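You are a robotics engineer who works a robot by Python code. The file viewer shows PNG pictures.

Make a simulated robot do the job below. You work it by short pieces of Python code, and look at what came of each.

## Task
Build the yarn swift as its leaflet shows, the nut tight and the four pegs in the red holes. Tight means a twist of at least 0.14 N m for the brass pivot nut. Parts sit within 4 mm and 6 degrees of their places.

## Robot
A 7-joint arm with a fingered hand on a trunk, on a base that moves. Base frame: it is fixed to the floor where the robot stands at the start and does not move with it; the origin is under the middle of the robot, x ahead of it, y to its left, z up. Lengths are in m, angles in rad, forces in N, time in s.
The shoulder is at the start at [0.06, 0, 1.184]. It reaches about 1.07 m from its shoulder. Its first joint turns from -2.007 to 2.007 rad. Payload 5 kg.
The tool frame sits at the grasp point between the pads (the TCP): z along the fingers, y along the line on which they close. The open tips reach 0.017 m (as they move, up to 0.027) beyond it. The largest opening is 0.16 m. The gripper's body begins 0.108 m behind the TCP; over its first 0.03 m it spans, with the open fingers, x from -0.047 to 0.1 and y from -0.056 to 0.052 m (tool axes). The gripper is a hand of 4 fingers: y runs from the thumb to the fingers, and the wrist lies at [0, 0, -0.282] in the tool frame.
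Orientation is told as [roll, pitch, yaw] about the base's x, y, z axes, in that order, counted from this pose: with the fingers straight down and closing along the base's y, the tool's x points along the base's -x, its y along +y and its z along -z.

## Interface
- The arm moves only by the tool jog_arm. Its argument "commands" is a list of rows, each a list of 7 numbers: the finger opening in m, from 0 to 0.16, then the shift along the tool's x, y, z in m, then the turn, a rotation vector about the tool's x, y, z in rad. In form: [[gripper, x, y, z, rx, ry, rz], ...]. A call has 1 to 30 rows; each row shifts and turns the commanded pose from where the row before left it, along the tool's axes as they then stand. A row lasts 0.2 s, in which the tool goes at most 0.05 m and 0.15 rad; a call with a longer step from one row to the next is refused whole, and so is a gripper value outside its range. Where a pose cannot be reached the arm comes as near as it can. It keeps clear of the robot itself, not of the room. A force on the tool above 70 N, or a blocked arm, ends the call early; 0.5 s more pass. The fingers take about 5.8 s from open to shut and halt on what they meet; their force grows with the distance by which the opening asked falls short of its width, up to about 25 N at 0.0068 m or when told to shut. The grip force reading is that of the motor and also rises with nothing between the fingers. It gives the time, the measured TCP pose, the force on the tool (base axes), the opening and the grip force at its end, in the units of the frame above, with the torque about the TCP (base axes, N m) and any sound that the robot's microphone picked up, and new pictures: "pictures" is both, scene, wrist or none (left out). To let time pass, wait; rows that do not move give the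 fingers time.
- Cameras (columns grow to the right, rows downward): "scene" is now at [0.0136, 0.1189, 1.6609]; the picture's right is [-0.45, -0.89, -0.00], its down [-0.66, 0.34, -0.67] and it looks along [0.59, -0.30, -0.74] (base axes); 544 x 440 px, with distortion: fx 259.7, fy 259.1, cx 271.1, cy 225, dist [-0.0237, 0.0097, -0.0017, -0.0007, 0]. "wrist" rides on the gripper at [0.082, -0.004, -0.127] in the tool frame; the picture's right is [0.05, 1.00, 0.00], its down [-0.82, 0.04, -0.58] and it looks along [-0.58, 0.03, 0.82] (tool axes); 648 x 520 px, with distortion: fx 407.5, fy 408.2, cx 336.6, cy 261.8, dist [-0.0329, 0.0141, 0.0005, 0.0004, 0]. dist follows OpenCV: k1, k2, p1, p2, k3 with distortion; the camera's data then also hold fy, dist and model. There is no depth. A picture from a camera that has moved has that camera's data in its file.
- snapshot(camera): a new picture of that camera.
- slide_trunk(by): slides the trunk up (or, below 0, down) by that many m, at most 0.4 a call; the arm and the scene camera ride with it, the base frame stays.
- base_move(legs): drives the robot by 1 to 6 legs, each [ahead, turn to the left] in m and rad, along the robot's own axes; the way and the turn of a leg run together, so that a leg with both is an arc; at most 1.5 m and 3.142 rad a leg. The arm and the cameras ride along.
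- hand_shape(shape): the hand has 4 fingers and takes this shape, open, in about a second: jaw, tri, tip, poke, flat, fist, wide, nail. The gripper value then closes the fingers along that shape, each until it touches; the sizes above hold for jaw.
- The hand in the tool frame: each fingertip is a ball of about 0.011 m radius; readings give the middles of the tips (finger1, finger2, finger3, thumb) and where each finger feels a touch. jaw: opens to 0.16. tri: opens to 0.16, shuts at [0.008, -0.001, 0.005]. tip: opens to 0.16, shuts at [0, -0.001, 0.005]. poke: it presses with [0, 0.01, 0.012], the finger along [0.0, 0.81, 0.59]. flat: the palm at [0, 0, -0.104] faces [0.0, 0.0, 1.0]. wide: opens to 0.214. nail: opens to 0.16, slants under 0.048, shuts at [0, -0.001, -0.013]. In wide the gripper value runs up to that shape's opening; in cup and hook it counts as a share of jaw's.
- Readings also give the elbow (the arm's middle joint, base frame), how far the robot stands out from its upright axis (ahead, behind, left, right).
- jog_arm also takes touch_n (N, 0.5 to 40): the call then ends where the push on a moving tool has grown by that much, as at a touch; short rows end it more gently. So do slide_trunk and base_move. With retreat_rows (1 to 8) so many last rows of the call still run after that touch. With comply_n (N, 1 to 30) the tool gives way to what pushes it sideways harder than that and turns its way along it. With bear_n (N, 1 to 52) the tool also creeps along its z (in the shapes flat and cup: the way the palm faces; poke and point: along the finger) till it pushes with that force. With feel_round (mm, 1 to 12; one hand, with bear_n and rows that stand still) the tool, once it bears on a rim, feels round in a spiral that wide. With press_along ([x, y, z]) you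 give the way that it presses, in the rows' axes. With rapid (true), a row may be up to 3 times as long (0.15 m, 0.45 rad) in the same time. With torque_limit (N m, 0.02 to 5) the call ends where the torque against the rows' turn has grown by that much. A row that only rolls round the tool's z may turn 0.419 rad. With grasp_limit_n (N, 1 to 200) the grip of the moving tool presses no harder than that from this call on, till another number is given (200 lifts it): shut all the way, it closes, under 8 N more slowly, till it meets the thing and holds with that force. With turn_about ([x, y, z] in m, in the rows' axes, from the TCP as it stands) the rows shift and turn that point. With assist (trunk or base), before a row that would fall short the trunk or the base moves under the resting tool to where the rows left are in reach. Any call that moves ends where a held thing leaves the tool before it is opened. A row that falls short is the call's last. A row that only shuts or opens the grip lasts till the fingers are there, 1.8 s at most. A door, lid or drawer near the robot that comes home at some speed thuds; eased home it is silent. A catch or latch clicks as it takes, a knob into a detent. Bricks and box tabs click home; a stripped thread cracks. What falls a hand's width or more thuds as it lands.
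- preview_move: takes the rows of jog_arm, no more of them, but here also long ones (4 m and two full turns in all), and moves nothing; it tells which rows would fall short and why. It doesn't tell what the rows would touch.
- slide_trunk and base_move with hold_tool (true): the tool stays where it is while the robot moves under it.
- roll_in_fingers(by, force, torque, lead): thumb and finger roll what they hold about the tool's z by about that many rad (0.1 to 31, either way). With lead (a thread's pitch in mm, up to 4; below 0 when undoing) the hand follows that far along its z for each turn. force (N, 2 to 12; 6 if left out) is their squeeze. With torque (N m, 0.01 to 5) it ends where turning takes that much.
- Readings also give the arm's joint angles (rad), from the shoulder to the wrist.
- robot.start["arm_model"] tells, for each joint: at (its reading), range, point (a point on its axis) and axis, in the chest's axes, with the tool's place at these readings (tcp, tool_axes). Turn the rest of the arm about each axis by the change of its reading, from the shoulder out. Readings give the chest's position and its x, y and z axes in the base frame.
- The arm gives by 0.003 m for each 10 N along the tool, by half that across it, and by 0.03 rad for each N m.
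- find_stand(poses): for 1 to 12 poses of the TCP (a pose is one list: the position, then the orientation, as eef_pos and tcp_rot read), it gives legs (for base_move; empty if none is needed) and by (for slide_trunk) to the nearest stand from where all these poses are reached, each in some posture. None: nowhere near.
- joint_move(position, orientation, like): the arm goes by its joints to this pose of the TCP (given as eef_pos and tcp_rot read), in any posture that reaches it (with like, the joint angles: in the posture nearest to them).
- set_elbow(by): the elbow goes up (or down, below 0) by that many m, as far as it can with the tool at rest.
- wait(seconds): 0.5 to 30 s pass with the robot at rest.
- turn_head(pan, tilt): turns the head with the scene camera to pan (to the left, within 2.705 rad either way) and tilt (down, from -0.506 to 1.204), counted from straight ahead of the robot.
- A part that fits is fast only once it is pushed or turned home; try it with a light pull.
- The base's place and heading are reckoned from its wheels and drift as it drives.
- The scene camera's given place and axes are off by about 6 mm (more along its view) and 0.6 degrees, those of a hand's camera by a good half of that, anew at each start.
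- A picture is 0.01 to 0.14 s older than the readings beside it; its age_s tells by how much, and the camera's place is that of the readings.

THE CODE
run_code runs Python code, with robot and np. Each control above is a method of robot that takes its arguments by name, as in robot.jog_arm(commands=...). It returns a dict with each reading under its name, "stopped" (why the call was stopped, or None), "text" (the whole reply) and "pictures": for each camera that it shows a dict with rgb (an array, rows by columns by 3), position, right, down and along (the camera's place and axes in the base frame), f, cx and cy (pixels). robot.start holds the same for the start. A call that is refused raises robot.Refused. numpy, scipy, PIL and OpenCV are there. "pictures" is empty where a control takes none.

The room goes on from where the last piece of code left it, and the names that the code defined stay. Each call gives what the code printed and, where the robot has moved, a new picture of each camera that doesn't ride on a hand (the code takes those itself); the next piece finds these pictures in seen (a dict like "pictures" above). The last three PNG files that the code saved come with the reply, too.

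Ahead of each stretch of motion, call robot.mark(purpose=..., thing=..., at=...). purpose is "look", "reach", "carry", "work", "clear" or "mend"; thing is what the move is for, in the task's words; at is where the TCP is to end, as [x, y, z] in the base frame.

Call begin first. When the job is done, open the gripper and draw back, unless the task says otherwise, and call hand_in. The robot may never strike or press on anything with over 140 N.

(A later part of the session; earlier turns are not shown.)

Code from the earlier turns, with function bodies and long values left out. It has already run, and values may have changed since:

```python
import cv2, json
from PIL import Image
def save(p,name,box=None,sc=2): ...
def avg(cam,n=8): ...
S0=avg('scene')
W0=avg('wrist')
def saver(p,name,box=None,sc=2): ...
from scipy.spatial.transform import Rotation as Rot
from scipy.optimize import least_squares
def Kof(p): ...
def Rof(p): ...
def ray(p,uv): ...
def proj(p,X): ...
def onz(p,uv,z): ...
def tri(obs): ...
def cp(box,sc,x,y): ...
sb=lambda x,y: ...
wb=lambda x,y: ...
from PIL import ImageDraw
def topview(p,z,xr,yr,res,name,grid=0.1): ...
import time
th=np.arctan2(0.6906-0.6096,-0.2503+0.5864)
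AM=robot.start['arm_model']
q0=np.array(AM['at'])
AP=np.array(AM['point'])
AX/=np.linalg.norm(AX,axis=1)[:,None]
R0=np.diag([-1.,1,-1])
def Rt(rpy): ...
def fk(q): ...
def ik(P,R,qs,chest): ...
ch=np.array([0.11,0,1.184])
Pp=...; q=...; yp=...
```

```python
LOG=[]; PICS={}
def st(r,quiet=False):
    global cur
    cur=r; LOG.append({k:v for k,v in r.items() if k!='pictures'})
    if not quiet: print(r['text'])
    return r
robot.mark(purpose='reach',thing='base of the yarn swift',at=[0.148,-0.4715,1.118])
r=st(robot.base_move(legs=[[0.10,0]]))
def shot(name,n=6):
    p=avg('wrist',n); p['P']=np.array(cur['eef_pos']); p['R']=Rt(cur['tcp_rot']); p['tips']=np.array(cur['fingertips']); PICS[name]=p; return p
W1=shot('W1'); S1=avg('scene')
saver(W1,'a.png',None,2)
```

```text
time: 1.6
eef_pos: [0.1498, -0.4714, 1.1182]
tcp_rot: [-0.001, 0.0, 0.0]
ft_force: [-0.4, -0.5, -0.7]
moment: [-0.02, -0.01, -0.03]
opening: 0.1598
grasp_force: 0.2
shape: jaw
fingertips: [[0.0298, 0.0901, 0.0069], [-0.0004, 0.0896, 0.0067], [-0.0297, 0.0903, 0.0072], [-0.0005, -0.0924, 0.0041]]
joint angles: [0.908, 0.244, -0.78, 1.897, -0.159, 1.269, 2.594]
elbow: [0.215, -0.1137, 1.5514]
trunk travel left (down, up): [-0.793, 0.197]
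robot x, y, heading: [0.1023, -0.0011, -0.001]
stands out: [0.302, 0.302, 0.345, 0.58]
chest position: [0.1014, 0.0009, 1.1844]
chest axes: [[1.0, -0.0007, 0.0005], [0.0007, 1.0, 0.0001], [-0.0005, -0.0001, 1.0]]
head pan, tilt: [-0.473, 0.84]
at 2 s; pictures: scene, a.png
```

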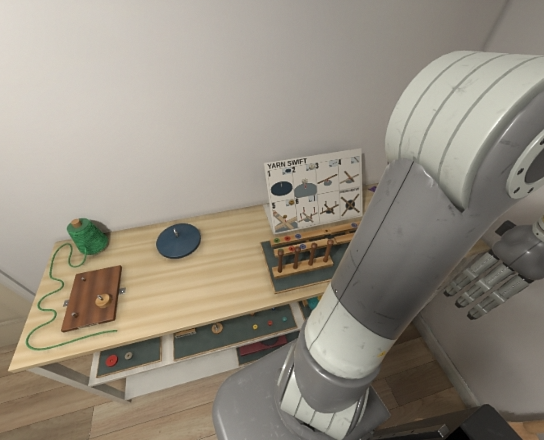

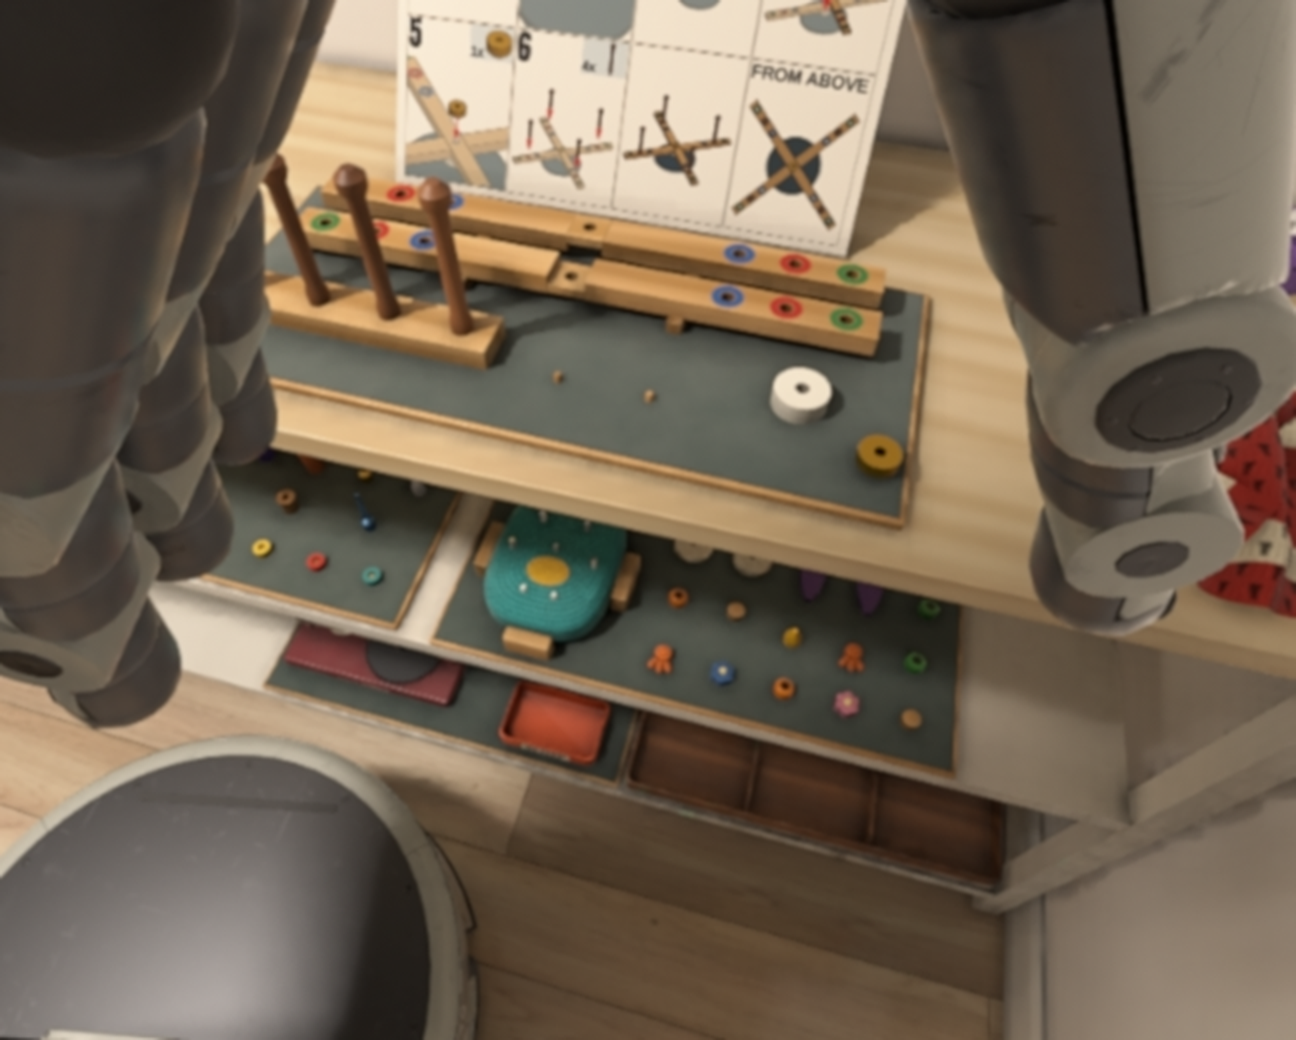

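```python
from scipy.interpolate import PchipInterpolator
CMD={'P':np.array(cur['eef_pos']),'rpy':np.array([0,0,0.]),'g':0.16}
def rows_from(poses,P0=None,Rs=None):
    P=CMD['P'].copy() if P0 is None else np.array(P0); R=Rt(CMD['rpy']) if Rs is None else Rs; rows=[]
    for v in poses:
        Rn=Rt(v[3:6]); rows.append([float(np.clip(v[6],0,0.16))]+[float(a) for a in R.T@(v[:3]-P)]+[float(a) for a in Rot.from_matrix(R.T@Rn).as_rotvec()]); P,R=v[:3],Rn
    return rows
def plan(wps,v=0.045,w=0.14,ease=True):
    W=np.array([np.r_[CMD['P'],CMD['rpy'],CMD['g']]]+[np.array(x,float) for x in wps])
    def ln(A): 
        d=np.diff(A,axis=0); return np.maximum(np.maximum(np.linalg.norm(d[:,:3],axis=1)/v,np.linalg.norm(d[:,3:6],axis=1)/w),1e-6)
    s=np.r_[0,np.cumsum(ln(W))]; f=PchipInterpolator(s,W); ss=np.linspace(0,s[-1],600); L=np.r_[0,np.cumsum(ln(f(ss)))]
    n=1
    while True:
        k=np.arange(n); prof=np.minimum(1,np.minimum(0.4+0.35*k,0.3+0.35*(n-1-k))) if ease else np.ones(n)
        if prof.sum()>=L[-1]-1e-6: break
        n+=1
    return f(np.interp(np.cumsum(prof)/prof.sum()*L[-1],L,ss))
def brief(r):
    print('t',r['time'],'stop:',r['stopped'],'P',r['eef_pos'],'rot',r['tcp_rot'],'F',r['ft_force'],'M',r.get('moment'),'open',r['opening'],'gf',r['grasp_force'],'q',r['joint angles'])
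    skip=('time','eef_pos','tcp_rot','ft_force','moment','opening','grasp_force','joint angles','elbow','trunk travel','robot x','stands out','chest axes','head pan','shape')
    for l in r['text'].split('\n'):
        if not l.startswith(skip): print('  ',l)
def sync():
    CMD['P']=np.array(cur['eef_pos']); a=np.array(cur['tcp_rot']); a[2]+=2*np.pi*np.round((CMD['rpy'][2]-a[2])/2/np.pi); CMD['rpy']=a
def run(poses,**kw):
    poses=np.array(poses)
    for i in range(0,len(poses),30):
        ps=poses[i:i+30]; r=st(robot.jog_arm(commands=rows_from(ps),**kw),True); brief(r)
        CMD['P']=ps[-1][:3].copy();CMD['rpy']=ps[-1][3:6].copy();CMD['g']=ps[-1][6]
        print('   err',np.array(r['eef_pos'])-CMD['P'],Rot.from_matrix(Rt(r['tcp_rot'])@Rt(CMD['rpy']).T).as_rotvec())
        if r['stopped']: sync(); break
    return r
def prev(poses): print(len(poses),robot.preview_move(commands=rows_from(poses[:30]))['text'])
ps=plan([[0.28,-0.45,1.15,0,-0.09,0,0.16]]); prev(ps)
robot.mark(purpose='look',thing='leaflet',at=[0.28,-0.45,1.15])
st(robot.hand_shape(shape='tip'),True); brief(cur)
run(ps); W2=shot('W2'); saver(W2,'a.png',None,2)
```

```text
5 every row is in reach
fingertips at the last pose, as now bent (base frame): [[0.251, -0.36, 1.141], [0.281, -0.36, 1.144], [0.311, -0.36, 1.146], [0.281, -0.542, 1.147]]
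t 2.5 stop: None P [0.1503, -0.4714, 1.1182] rot [-0.001, 0.0, 0.0] F [1.0, 0.9, 1.4] M [-0.04, -0.01, -0.02] open 0.1598 gf 0.1 q [0.908, 0.244, -0.78, 1.897, -0.159, 1.269, 2.594]
   fingertips: [[0.0305, 0.1178, -0.009], [-0.0004, 0.0896, 0.0067], [-0.0311, 0.1179, -0.0089], [0.0004, -0.0922, 0.0036]]
   chest position: [0.1018, 0.0009, 1.1844]
t 4.0 stop: None P [0.2833, -0.4485, 1.1513] rot [-0.001, -0.085, -0.006] F [-1.0, -0.2, 0.0] M [0.0, 0.03, 0.02] open 0.1598 gf 0.0 q [0.7, 0.155, -0.717, 1.888, -0.169, 1.332, 2.845]
   fingertips: [[0.0301, 0.1224, -0.0134], [-0.0004, 0.0896, 0.0067], [-0.031, 0.1233, -0.0128], [0.0004, -0.0922, 0.0036]]
   joints allow a turn about the tool's z of: [0.175, -5.934]
   chest position: [0.1018, 0.0009, 1.1844]
   err [0.0033 0.0015 0.0013] [-0.001   0.005  -0.0061]
at 4 s; pictures: scene, a.png
```

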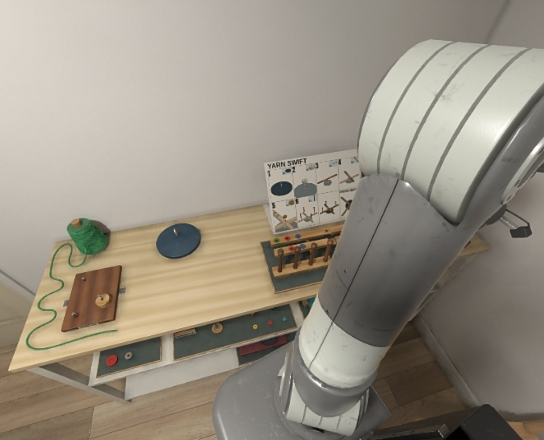

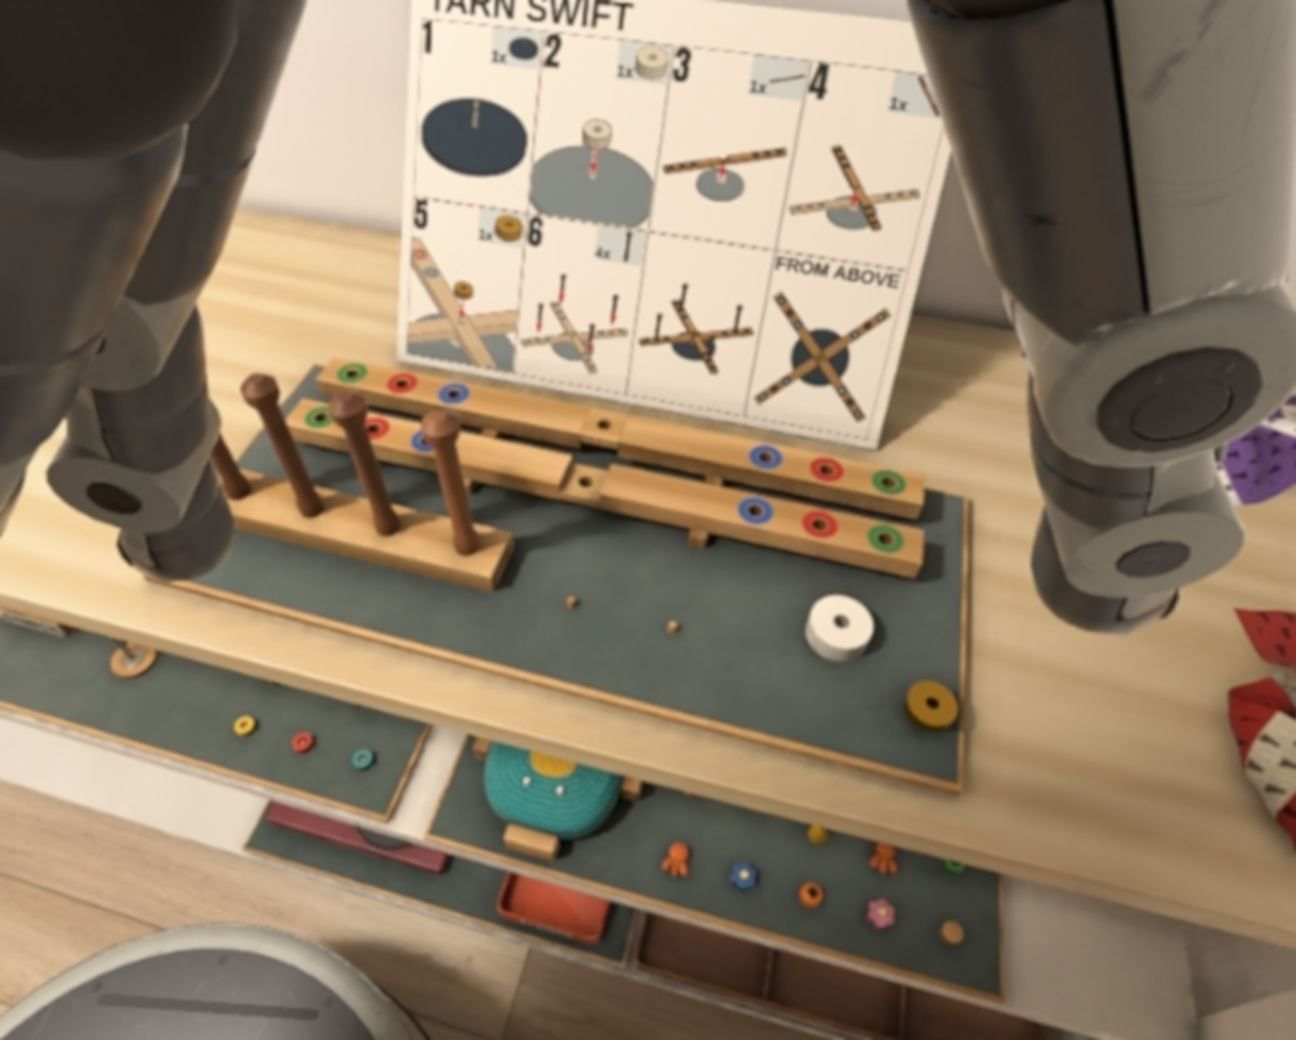

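```python
saver(W2,'a.png',(160,380,460,520),5)
Rs=Rt(robot.start['tcp_rot'])
for p,P,R in ((W0,np.array(robot.start['eef_pos']),Rs),(W1,W1['P'],W1['R']),(W2,W2['P'],W2['R'])):
    print(R.T@(p['position']-P)); print(R.T@Rof(p))
print(robot.snapshot(camera='wrist')['text'])
for i in range(3):
    s=robot.snapshot(camera='wrist'); print(s['taken'],s['pictures']['wrist']['position'])
save(S1,'b.png',(145,210,215,265),14)
```

```text
[ 0.0817 -0.0043 -0.1271]
[[ 0.0518 -0.8154 -0.5765]
 [ 0.9987  0.0419  0.0305]
 [-0.0007 -0.5773  0.8165]]
[ 0.0817 -0.0059 -0.1275]
[[ 0.0519 -0.8158 -0.576 ]
 [ 0.9987  0.0419  0.0307]
 [-0.0009 -0.5768  0.8169]]
[ 0.0821 -0.005  -0.1273]
[[ 0.0531 -0.8155 -0.5763]
 [ 0.9986  0.0432  0.0309]
 [-0.0003 -0.5771  0.8167]]
taken
 [ 0.1907 -0.4528  1.2712]
 [ 0.1907 -0.4528  1.2712]
 [ 0.1907 -0.4528  1.2712]
at 4 s; pictures: a.png, b.png
```

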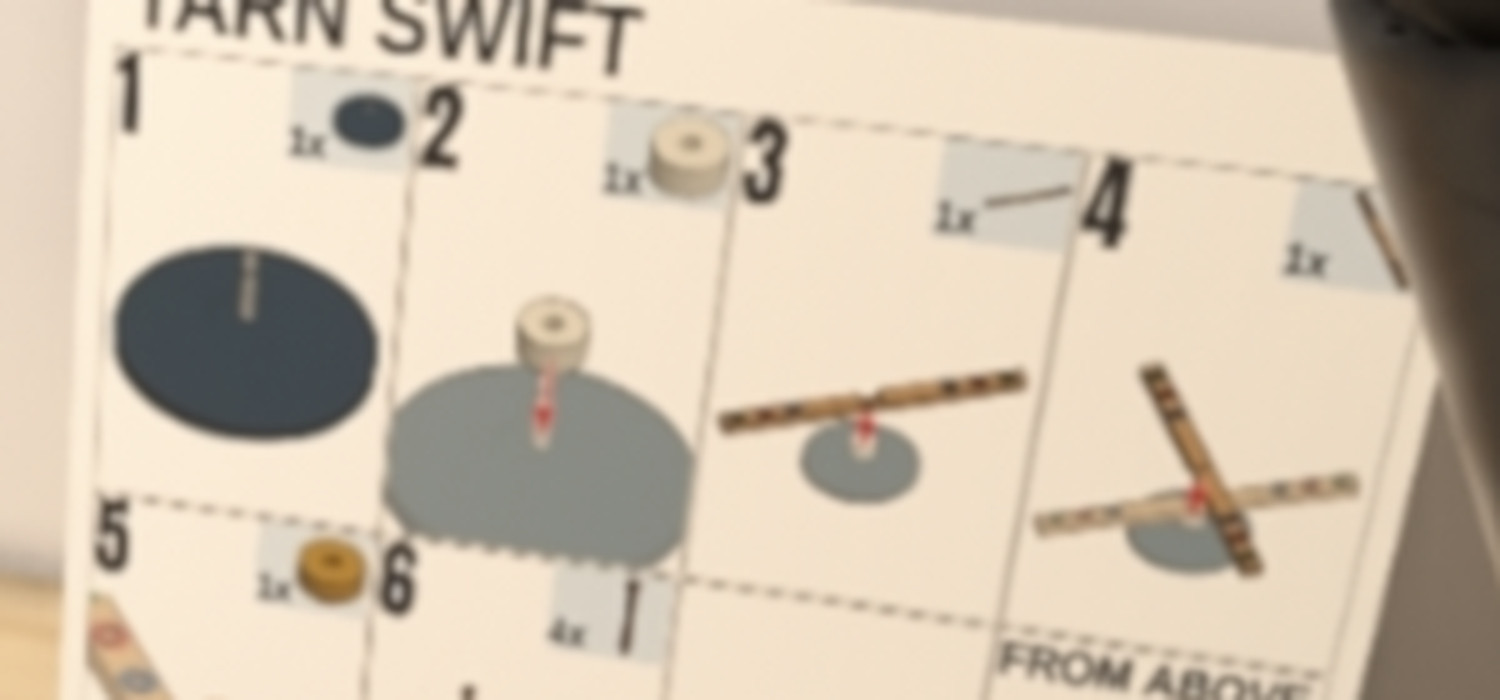

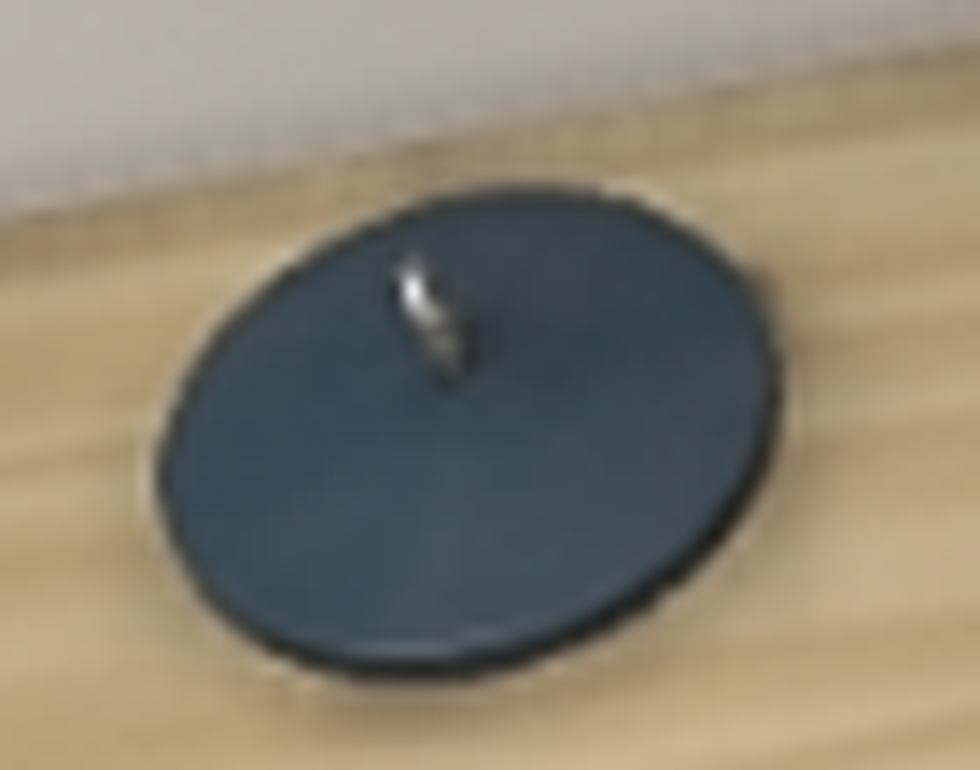

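```python
print(tri([(S0,cp((140,195),14,452,368)),(S1,cp((145,210),14,452,376))]), onz(S1,cp((145,210),14,452,376),0.812))
sync()
ps=plan([[0.42,-0.30,1.13,0,-0.03,0.85,0.12],[0.62,-0.06,1.06,0,0,1.55,0.08],[0.895,0.15,0.93,0,0,1.85,0.045]]); prev(ps)
robot.mark(purpose='reach',thing='base of the yarn swift',at=[0.914,0.156,0.845])
run(ps); W3=shot('W3'); saver(W3,'a.png',None,2)
```

```text
(array([0.9298, 0.1571, 0.7989]), [0.0005, 0.0005]) [0.9174 0.1569 0.812 ]
24 every row is in reach
fingertips at the last pose, as now bent (base frame): [[0.781, 0.088, 0.945], [0.804, 0.126, 0.925], [0.764, 0.146, 0.945], [0.98, 0.178, 0.929]]
t 9.3 stop: None P [0.8877, 0.1513, 0.932] rot [-0.004, 0.002, 1.851] F [-0.1, -0.2, 0.1] M [0.0, -0.04, 0.0] open 0.0431 gf 0.0 q [-0.209, 1.096, -0.007, 0.859, -0.393, 1.398, 2.667]
   fingertips: [[0.0298, 0.1245, -0.0142], [-0.0006, 0.0323, 0.0062], [-0.0299, 0.1238, -0.014], [-0.0002, -0.0346, 0.0037]]
   joints allow a turn about the tool's z of: [0.698, -5.934]
   chest position: [0.1017, 0.001, 1.1842]
   err [-0.0073  0.0013  0.002 ] [-0.0008 -0.0044  0.001 ]
at 9 s; pictures: scene, a.png
```

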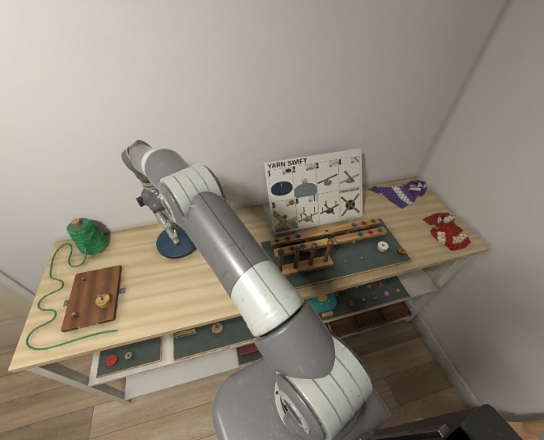

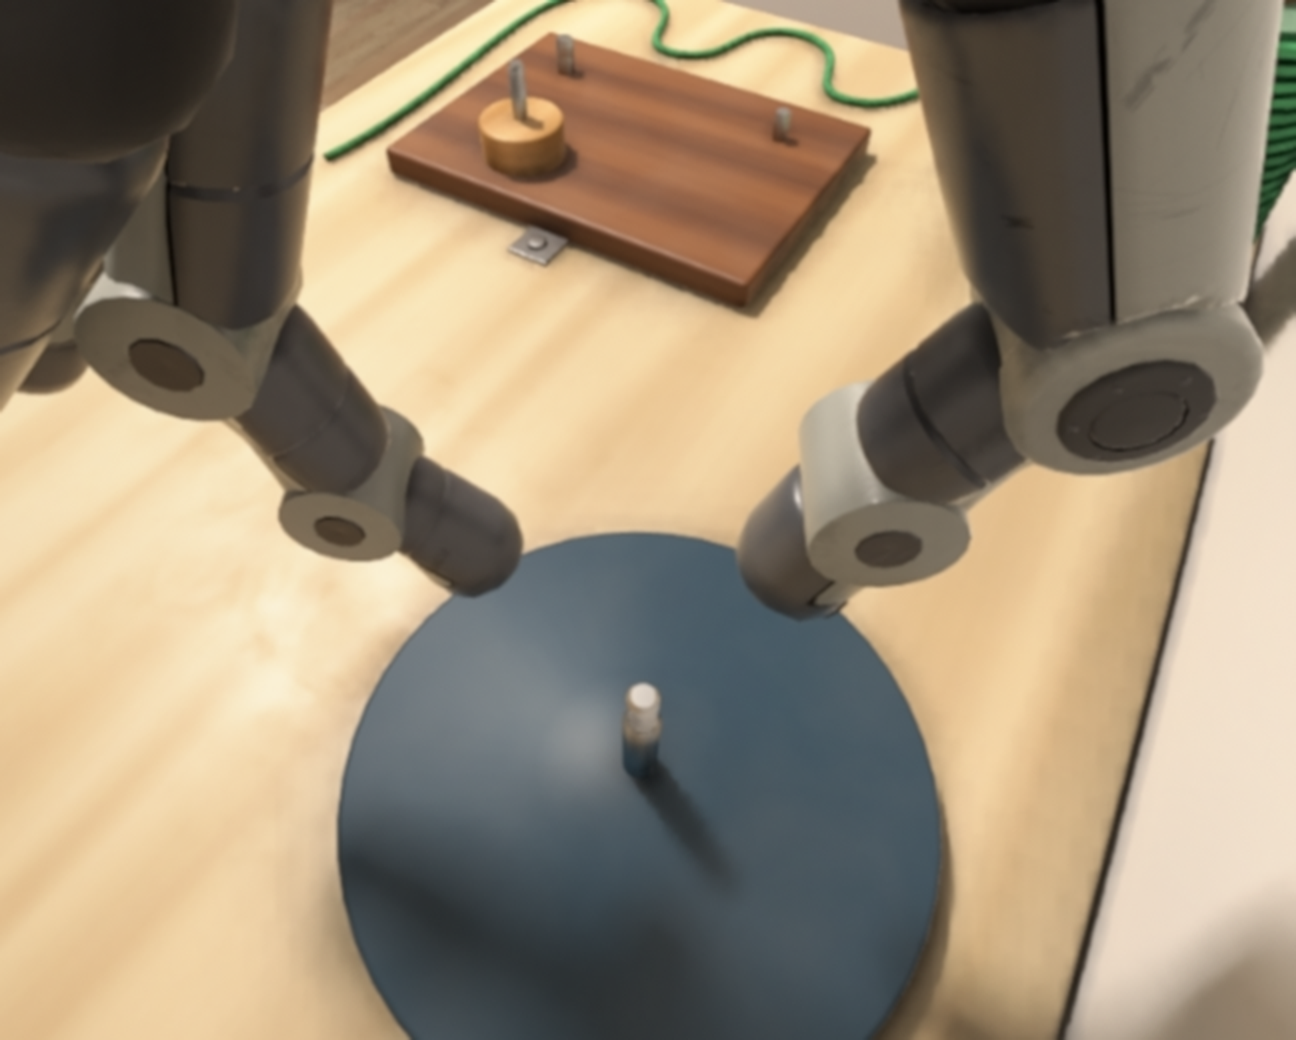

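```python
S2=avg('scene'); PICS['S1']=S1; PICS['S2']=S2
for rows in ([[0.045,0,0,0,0,0,0]],[[0.045,1,0,0,0,0,0]],[[0.045,0,0.5,0,0,0,0]]): print(robot.preview_move(commands=rows)['text'])
def tiles(items,name,half=20,sc=10,cols=4,marks=None):
    n=len(items); T=2*half*sc; I=Image.new('RGB',(T*min(cols,n),T*((n+cols-1)//cols)))
    for k,it in enumerate(items):
        p,uv=it[:2]; x0,y0=int(round(uv[0]))-half,int(round(uv[1]))-half
        t=Image.fromarray(np.asarray(p['rgb'])).crop((x0,y0,x0+2*half,y0+2*half)).resize((T,T),Image.BICUBIC); d=ImageDraw.Draw(t)
        f=lambda u:((u[0]-x0+.5)*sc,(u[1]-y0+.5)*sc)
        c=f(uv); d.line([(c[0]-6,c[1]),(c[0]+6,c[1])],fill=(0,255,255)); d.line([(c[0],c[1]-6),(c[0],c[1]+6)],fill=(0,255,255))
        if len(it)>2:
            for u in it[2]: a=f(u); d.ellipse([a[0]-1,a[1]-1,a[0]+1,a[1]+1],fill=(255,0,255))
        d.text((3,3),'%d: %.1f,%.1f'%(k,uv[0],uv[1]),fill=(255,0,0)); I.paste(t,((k%cols)*T,(k//cols)*T))
    I.save(name)
rr=lambda x,y:(647.25-x/2,519.25-y/2)   # from the turned 2x picture
def circ(C,r,n=60,N=(0,0,1)):
    N=np.array(N,float);N/=np.linalg.norm(N);a=np.cross(N,[0.1,1,0]);a/=np.linalg.norm(a);b=np.cross(N,a);t=np.linspace(0,2*np.pi,n,endpoint=False)
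    return np.array(C)+r*(np.outer(np.cos(t),a)+np.outer(np.sin(t),b))
its=[]
for p in (W2,W3):
    for i in (1,3):
        C=p['P']+p['R']@p['tips'][i]; its.append((p,proj(p,C)[0],proj(p,circ(C,0.011,60,C-p['position']))))
tiles(its,'a.png',45,4)
save(W3,'b.png',(296,115,356,195),14)
```

```text
every row is in reach
fingertips at the last pose, as now bent (base frame): [[0.78, 0.088, 0.946], [0.86, 0.143, 0.925], [0.763, 0.146, 0.946], [0.924, 0.161, 0.929]]
would fall short: row 1 (row 1: the arm is stretched; short by 0.803 m and 0.0 rad; no clear posture reaches the last pose from here; with assist the robot looks for a place from which the rows are in reach)
fingertips at the last pose, as now bent (base frame): [[1.06, -0.872, 0.946], [1.14, -0.817, 0.926], [1.043, -0.814, 0.946], [1.205, -0.798, 0.929]]
would fall short: row 1 (row 1: joint 4 at its end (1 is at the shoulder); short by 0.05 m and 0.0 rad; the last pose is in reach with the trunk moved by -0.15 m; with assist the robot looks for a place from which the rows are in reach)
fingertips at the last pose, as now bent (base frame): [[0.3, -0.052, 0.944], [0.38, 0.002, 0.923], [0.283, 0.005, 0.944], [0.444, 0.021, 0.926]]
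at 9 s; pictures: scene, a.png, b.png
```

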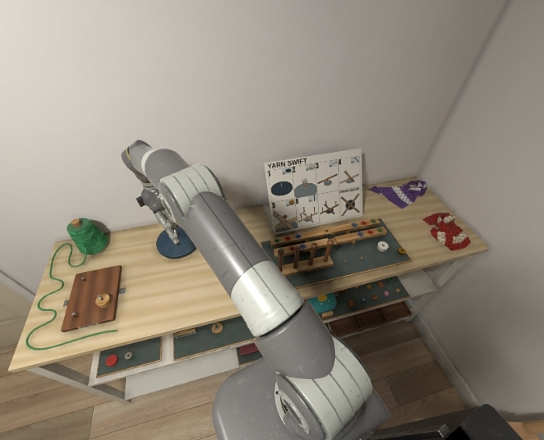

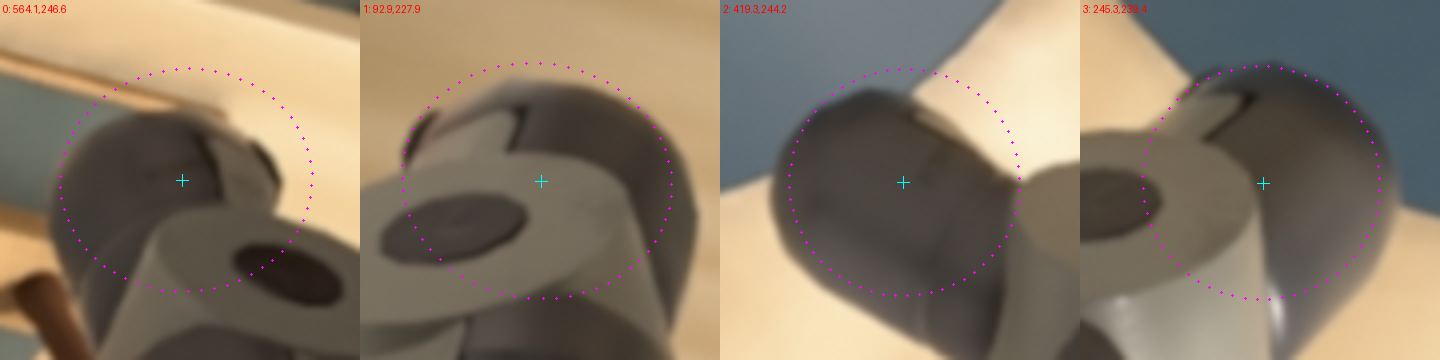

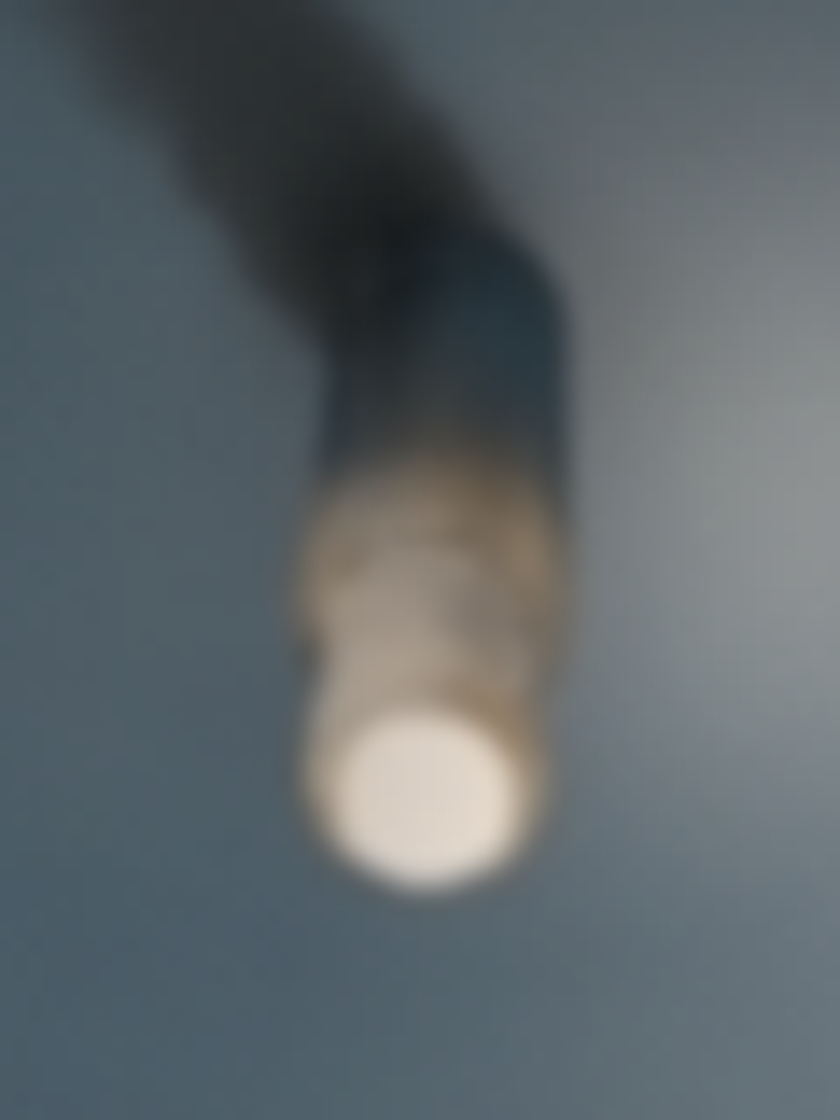

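```python
import re,ast
def getcmd():
    def tp(d):
        t=robot.preview_move(commands=[[float(CMD['g'])]+list(d)+[0,0,0]])['text']; return np.array(ast.literal_eval(t.split('(base frame):')[1].strip().split('\n')[0])).mean(0)
    a,b,c,d=tp([2.,0,0]),tp([-2.,0,0]),tp([0,2.,0]),tp([0,-2.,0])
    x=(a-b)/4;y=(c-d)/4;u,_,vt=np.linalg.svd(np.c_[x,y,np.cross(x,y)]);R=u@vt
    P=(a+b+c+d)/4-R@np.mean(cur['fingertips'],0); e=Rot.from_matrix(R@R0).as_euler('xyz'); e[2]+=2*np.pi*np.round((CMD['rpy'][2]-e[2])/2/np.pi)
    return P,e
print(getcmd())
def sync(): CMD['P'],CMD['rpy']=getcmd()
def ring(p,uv,col,rad):
    im=np.asarray(p['rgb'],float); x,y=uv
    for _ in range(3):
        x0,y0=int(round(x)),int(round(y)); ya,xa=max(0,y0-rad),max(0,x0-rad); s=im[ya:y0+rad+1,xa:x0+rad+1]; R_,G,B=s[...,0],s[...,1],s[...,2]
        m={'r':(R_-G)/(R_+G+1)-0.2,'g':(G-R_)/(R_+G+1)+0.02,'b':(B-R_)/(R_+B+1)+0.02}[col]
        m=cv2.resize(m,None,fx=4,fy=4,interpolation=cv2.INTER_CUBIC)>0
        if col!='r': m&=cv2.resize((G-B if col=='g' else B-G),None,fx=4,fy=4,interpolation=cv2.INTER_CUBIC)>12
        cs,_=cv2.findContours(m.astype(np.uint8),cv2.RETR_EXTERNAL,cv2.CHAIN_APPROX_NONE); c=cv2.convexHull(max(cs,key=len)); M=cv2.moments(c)
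        x,y=xa+(M['m10']/M['m00']+.5)/4-.5,ya+(M['m01']/M['m00']+.5)/4-.5
    return (x,y)
OBS={}
def add(k,n,uv): OBS.setdefault(k,{})[n]=tuple(float(a) for a in uv)
its=[]
for k,c,a,b in [('fbR','b',(738,253),(765,456)),('frR','r',(795,264),(826,469)),('fgR','g',(851,274),(888,482)),('nbR','b',(727,296),(755,510)),('nrR','r',(786,307),(820,524)),('ngR','g',(846,318),(885,538)),('frL','r',(400,193),(402,383)),('ngL','g',(325,222),None),('fgL','g',None,(351,373)),('fbL','b',None,(453,393))]:
    for n,u in (('W1',a),('W2',b)):
        if u: uv=ring(PICS[n],rr(*u),c,11); add(k,n,uv); its.append((PICS[n],uv))
for k,a,b in [('fm',(589,227),(603,424)),('nm',(571,275),(585,482)),('sp',(802,388),(841,621)),('nut',(880,451),(932,703))]:
    for n,u in (('W1',a),('W2',b)): add(k,n,rr(*u)); its.append((PICS[n],rr(*u)))
tiles(its,'a.png',12,8,7)
for k,o in OBS.items():
    if len(o)>1: print(k,*tri([(PICS[n],uv) for n,uv in o.items()]))
save(S2,'b.png',(260,205,420,300),9); save(S2,'c.png',(55,255,135,340),12)
print(tri([(S1,cp((145,210),14,408,264)),(W3,(325.96,171.5))]),tri([(S1,cp((145,210),14,452,372)),(W3,cp((296,115),14,448,325))]))
```

```text
Traceback (most recent call last):
  File "code12", line 10, in <module>
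    print(getcmd())
          ~~~~~~^^
  File "code12", line 6, in getcmd
    a,b,c,d=tp([2.,0,0]),tp([-2.,0,0]),tp([0,2.,0]),tp([0,-2.,0])
            ~~^^^^^^^^^^
  File "code12", line 5, in tp
    t=robot.preview_move(commands=[[float(CMD['g'])]+list(d)+[0,0,0]])['text']; return np.array(ast.literal_eval(t.split('(base frame):')[1].strip().split('\n')[0])).mean(0)
      ~~~~~~~~~~~~~~~~~~^^^^^^^^^^^^^^^^^^^^^^^^^^^^^^^^^^^^^^^^^^^^^^
Refused: 2.0 is not a number from -1.5 to 1.5
at 9 s; pictures: none, as the robot has not moved
```

```python
def getcmd():
    def tp(d):
        t=robot.preview_move(commands=[[float(CMD['g'])]+list(d)+[0,0,0]])['text']; return np.array(ast.literal_eval(t.split('(base frame):')[1].strip().split('\n')[0])).mean(0)
    a,b,c,d=tp([1.,0,0]),tp([-1.,0,0]),tp([0,1.,0]),tp([0,-1.,0])
    x=(a-b)/2;y=(c-d)/2;u,_,vt=np.linalg.svd(np.c_[x,y,np.cross(x,y)]);R=u@vt
    P=(a+b+c+d)/4-R@np.mean(cur['fingertips'],0); e=Rot.from_matrix(R@R0).as_euler('xyz'); e[2]+=2*np.pi*np.round((CMD['rpy'][2]-e[2])/2/np.pi)
    return P,e
t=time.time(); print(getcmd(),time.time()-t)
def sync(): CMD['P'],CMD['rpy']=getcmd()
def ring(p,uv,col,rad):
    im=np.asarray(p['rgb'],float); x,y=uv
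    for _ in range(3):
        x0,y0=int(round(x)),int(round(y)); ya,xa=max(0,y0-rad),max(0,x0-rad); s=im[ya:y0+rad+1,xa:x0+rad+1]; R_,G,B=s[...,0],s[...,1],s[...,2]
        m={'r':(R_-G)/(R_+G+1)-0.25,'g':(G-R_)/(R_+G+1)+0.02,'b':(B-R_)/(R_+B+1)+0.02}[col]
        m=cv2.resize(m,None,fx=4,fy=4,interpolation=cv2.INTER_CUBIC)>0
        if col!='r': m&=cv2.resize((G-B if col=='g' else B-G),None,fx=4,fy=4,interpolation=cv2.INTER_CUBIC)>12
        cs,_=cv2.findContours(m.astype(np.uint8),cv2.RETR_EXTERNAL,cv2.CHAIN_APPROX_NONE); c=cv2.convexHull(max(cs,key=len)); M=cv2.moments(c)
        x,y=xa+(M['m10']/M['m00']+.5)/4-.5,ya+(M['m01']/M['m00']+.5)/4-.5
    return (x,y)
OBS={}
def add(k,n,uv): OBS.setdefault(k,{})[n]=tuple(float(a) for a in uv)
its=[]
for k,c,a,b in [('fbR','b',(738,253),(765,456)),('frR','r',(795,264),(826,469)),('fgR','g',(851,274),(888,482)),('nbR','b',(727,296),(755,510)),('nrR','r',(786,307),(820,524)),('ngR','g',(846,318),(885,538)),('frL','r',(400,193),(402,383)),('ngL','g',(325,222),None),('fgL','g',None,(351,373)),('fbL','b',None,(453,393))]:
    for n,u in (('W1',a),('W2',b)):
        if u: uv=ring(PICS[n],rr(*u),c,11); add(k,n,uv); its.append((PICS[n],uv))
for k,a,b in [('fm',(589,227),(603,424)),('nm',(571,275),(585,482)),('sp',(802,388),(841,621)),('nut',(880,451),(932,703))]:
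    for n,u in (('W1',a),('W2',b)): add(k,n,rr(*u)); its.append((PICS[n],rr(*u)))
tiles(its,'a.png',12,8,7)
for k,o in OBS.items():
    if len(o)>1: print(k,*tri([(PICS[n],uv) for n,uv in o.items()]))
save(S2,'b.png',(260,205,420,300),9); save(S2,'c.png',(55,255,135,340),12)
print(tri([(S1,cp((145,210),14,408,264)),(W3,(325.96,171.5))]),tri([(S1,cp((145,210),14,452,372)),(W3,cp((296,115),14,448,325))]))
```

```text
(array([0.8905, 0.1515, 0.9321]), array([-0.0048,  0.0005,  1.8553])) 4.965184211730957
fbR [ 0.6249 -0.5437  0.8299] [0.0001, 0.0001]
frR [ 0.6138 -0.5882  0.8302] [0.0, 0.0]
fgR [ 0.6028 -0.6324  0.831 ] [0.0, 0.0]
nbR [ 0.57   -0.5326  0.8315] [0.0002, 0.0002]
nrR [ 0.5595 -0.577   0.8319] [0.0002, 0.0002]
ngR [ 0.5494 -0.6216  0.8312] [0.0001, 0.0001]
frL [ 0.6956 -0.2508  0.8286] [0.0002, 0.0002]
fm [ 0.6566 -0.4192  0.8275] [0.0003, 0.0003]
nm [ 0.5967 -0.4093  0.825 ] [0.0002, 0.0002]
sp [ 0.4887 -0.5862  0.8177] [0.0002, 0.0002]
nut [ 0.4306 -0.6343  0.8195] [0.0002, 0.0002]
(array([0.8967, 0.1502, 0.8803]), [0.0054, 0.0054]) (array([0.897 , 0.1504, 0.8323]), [0.0056, 0.0056])
at 9 s; pictures: scene, a.png, b.png, c.png
```

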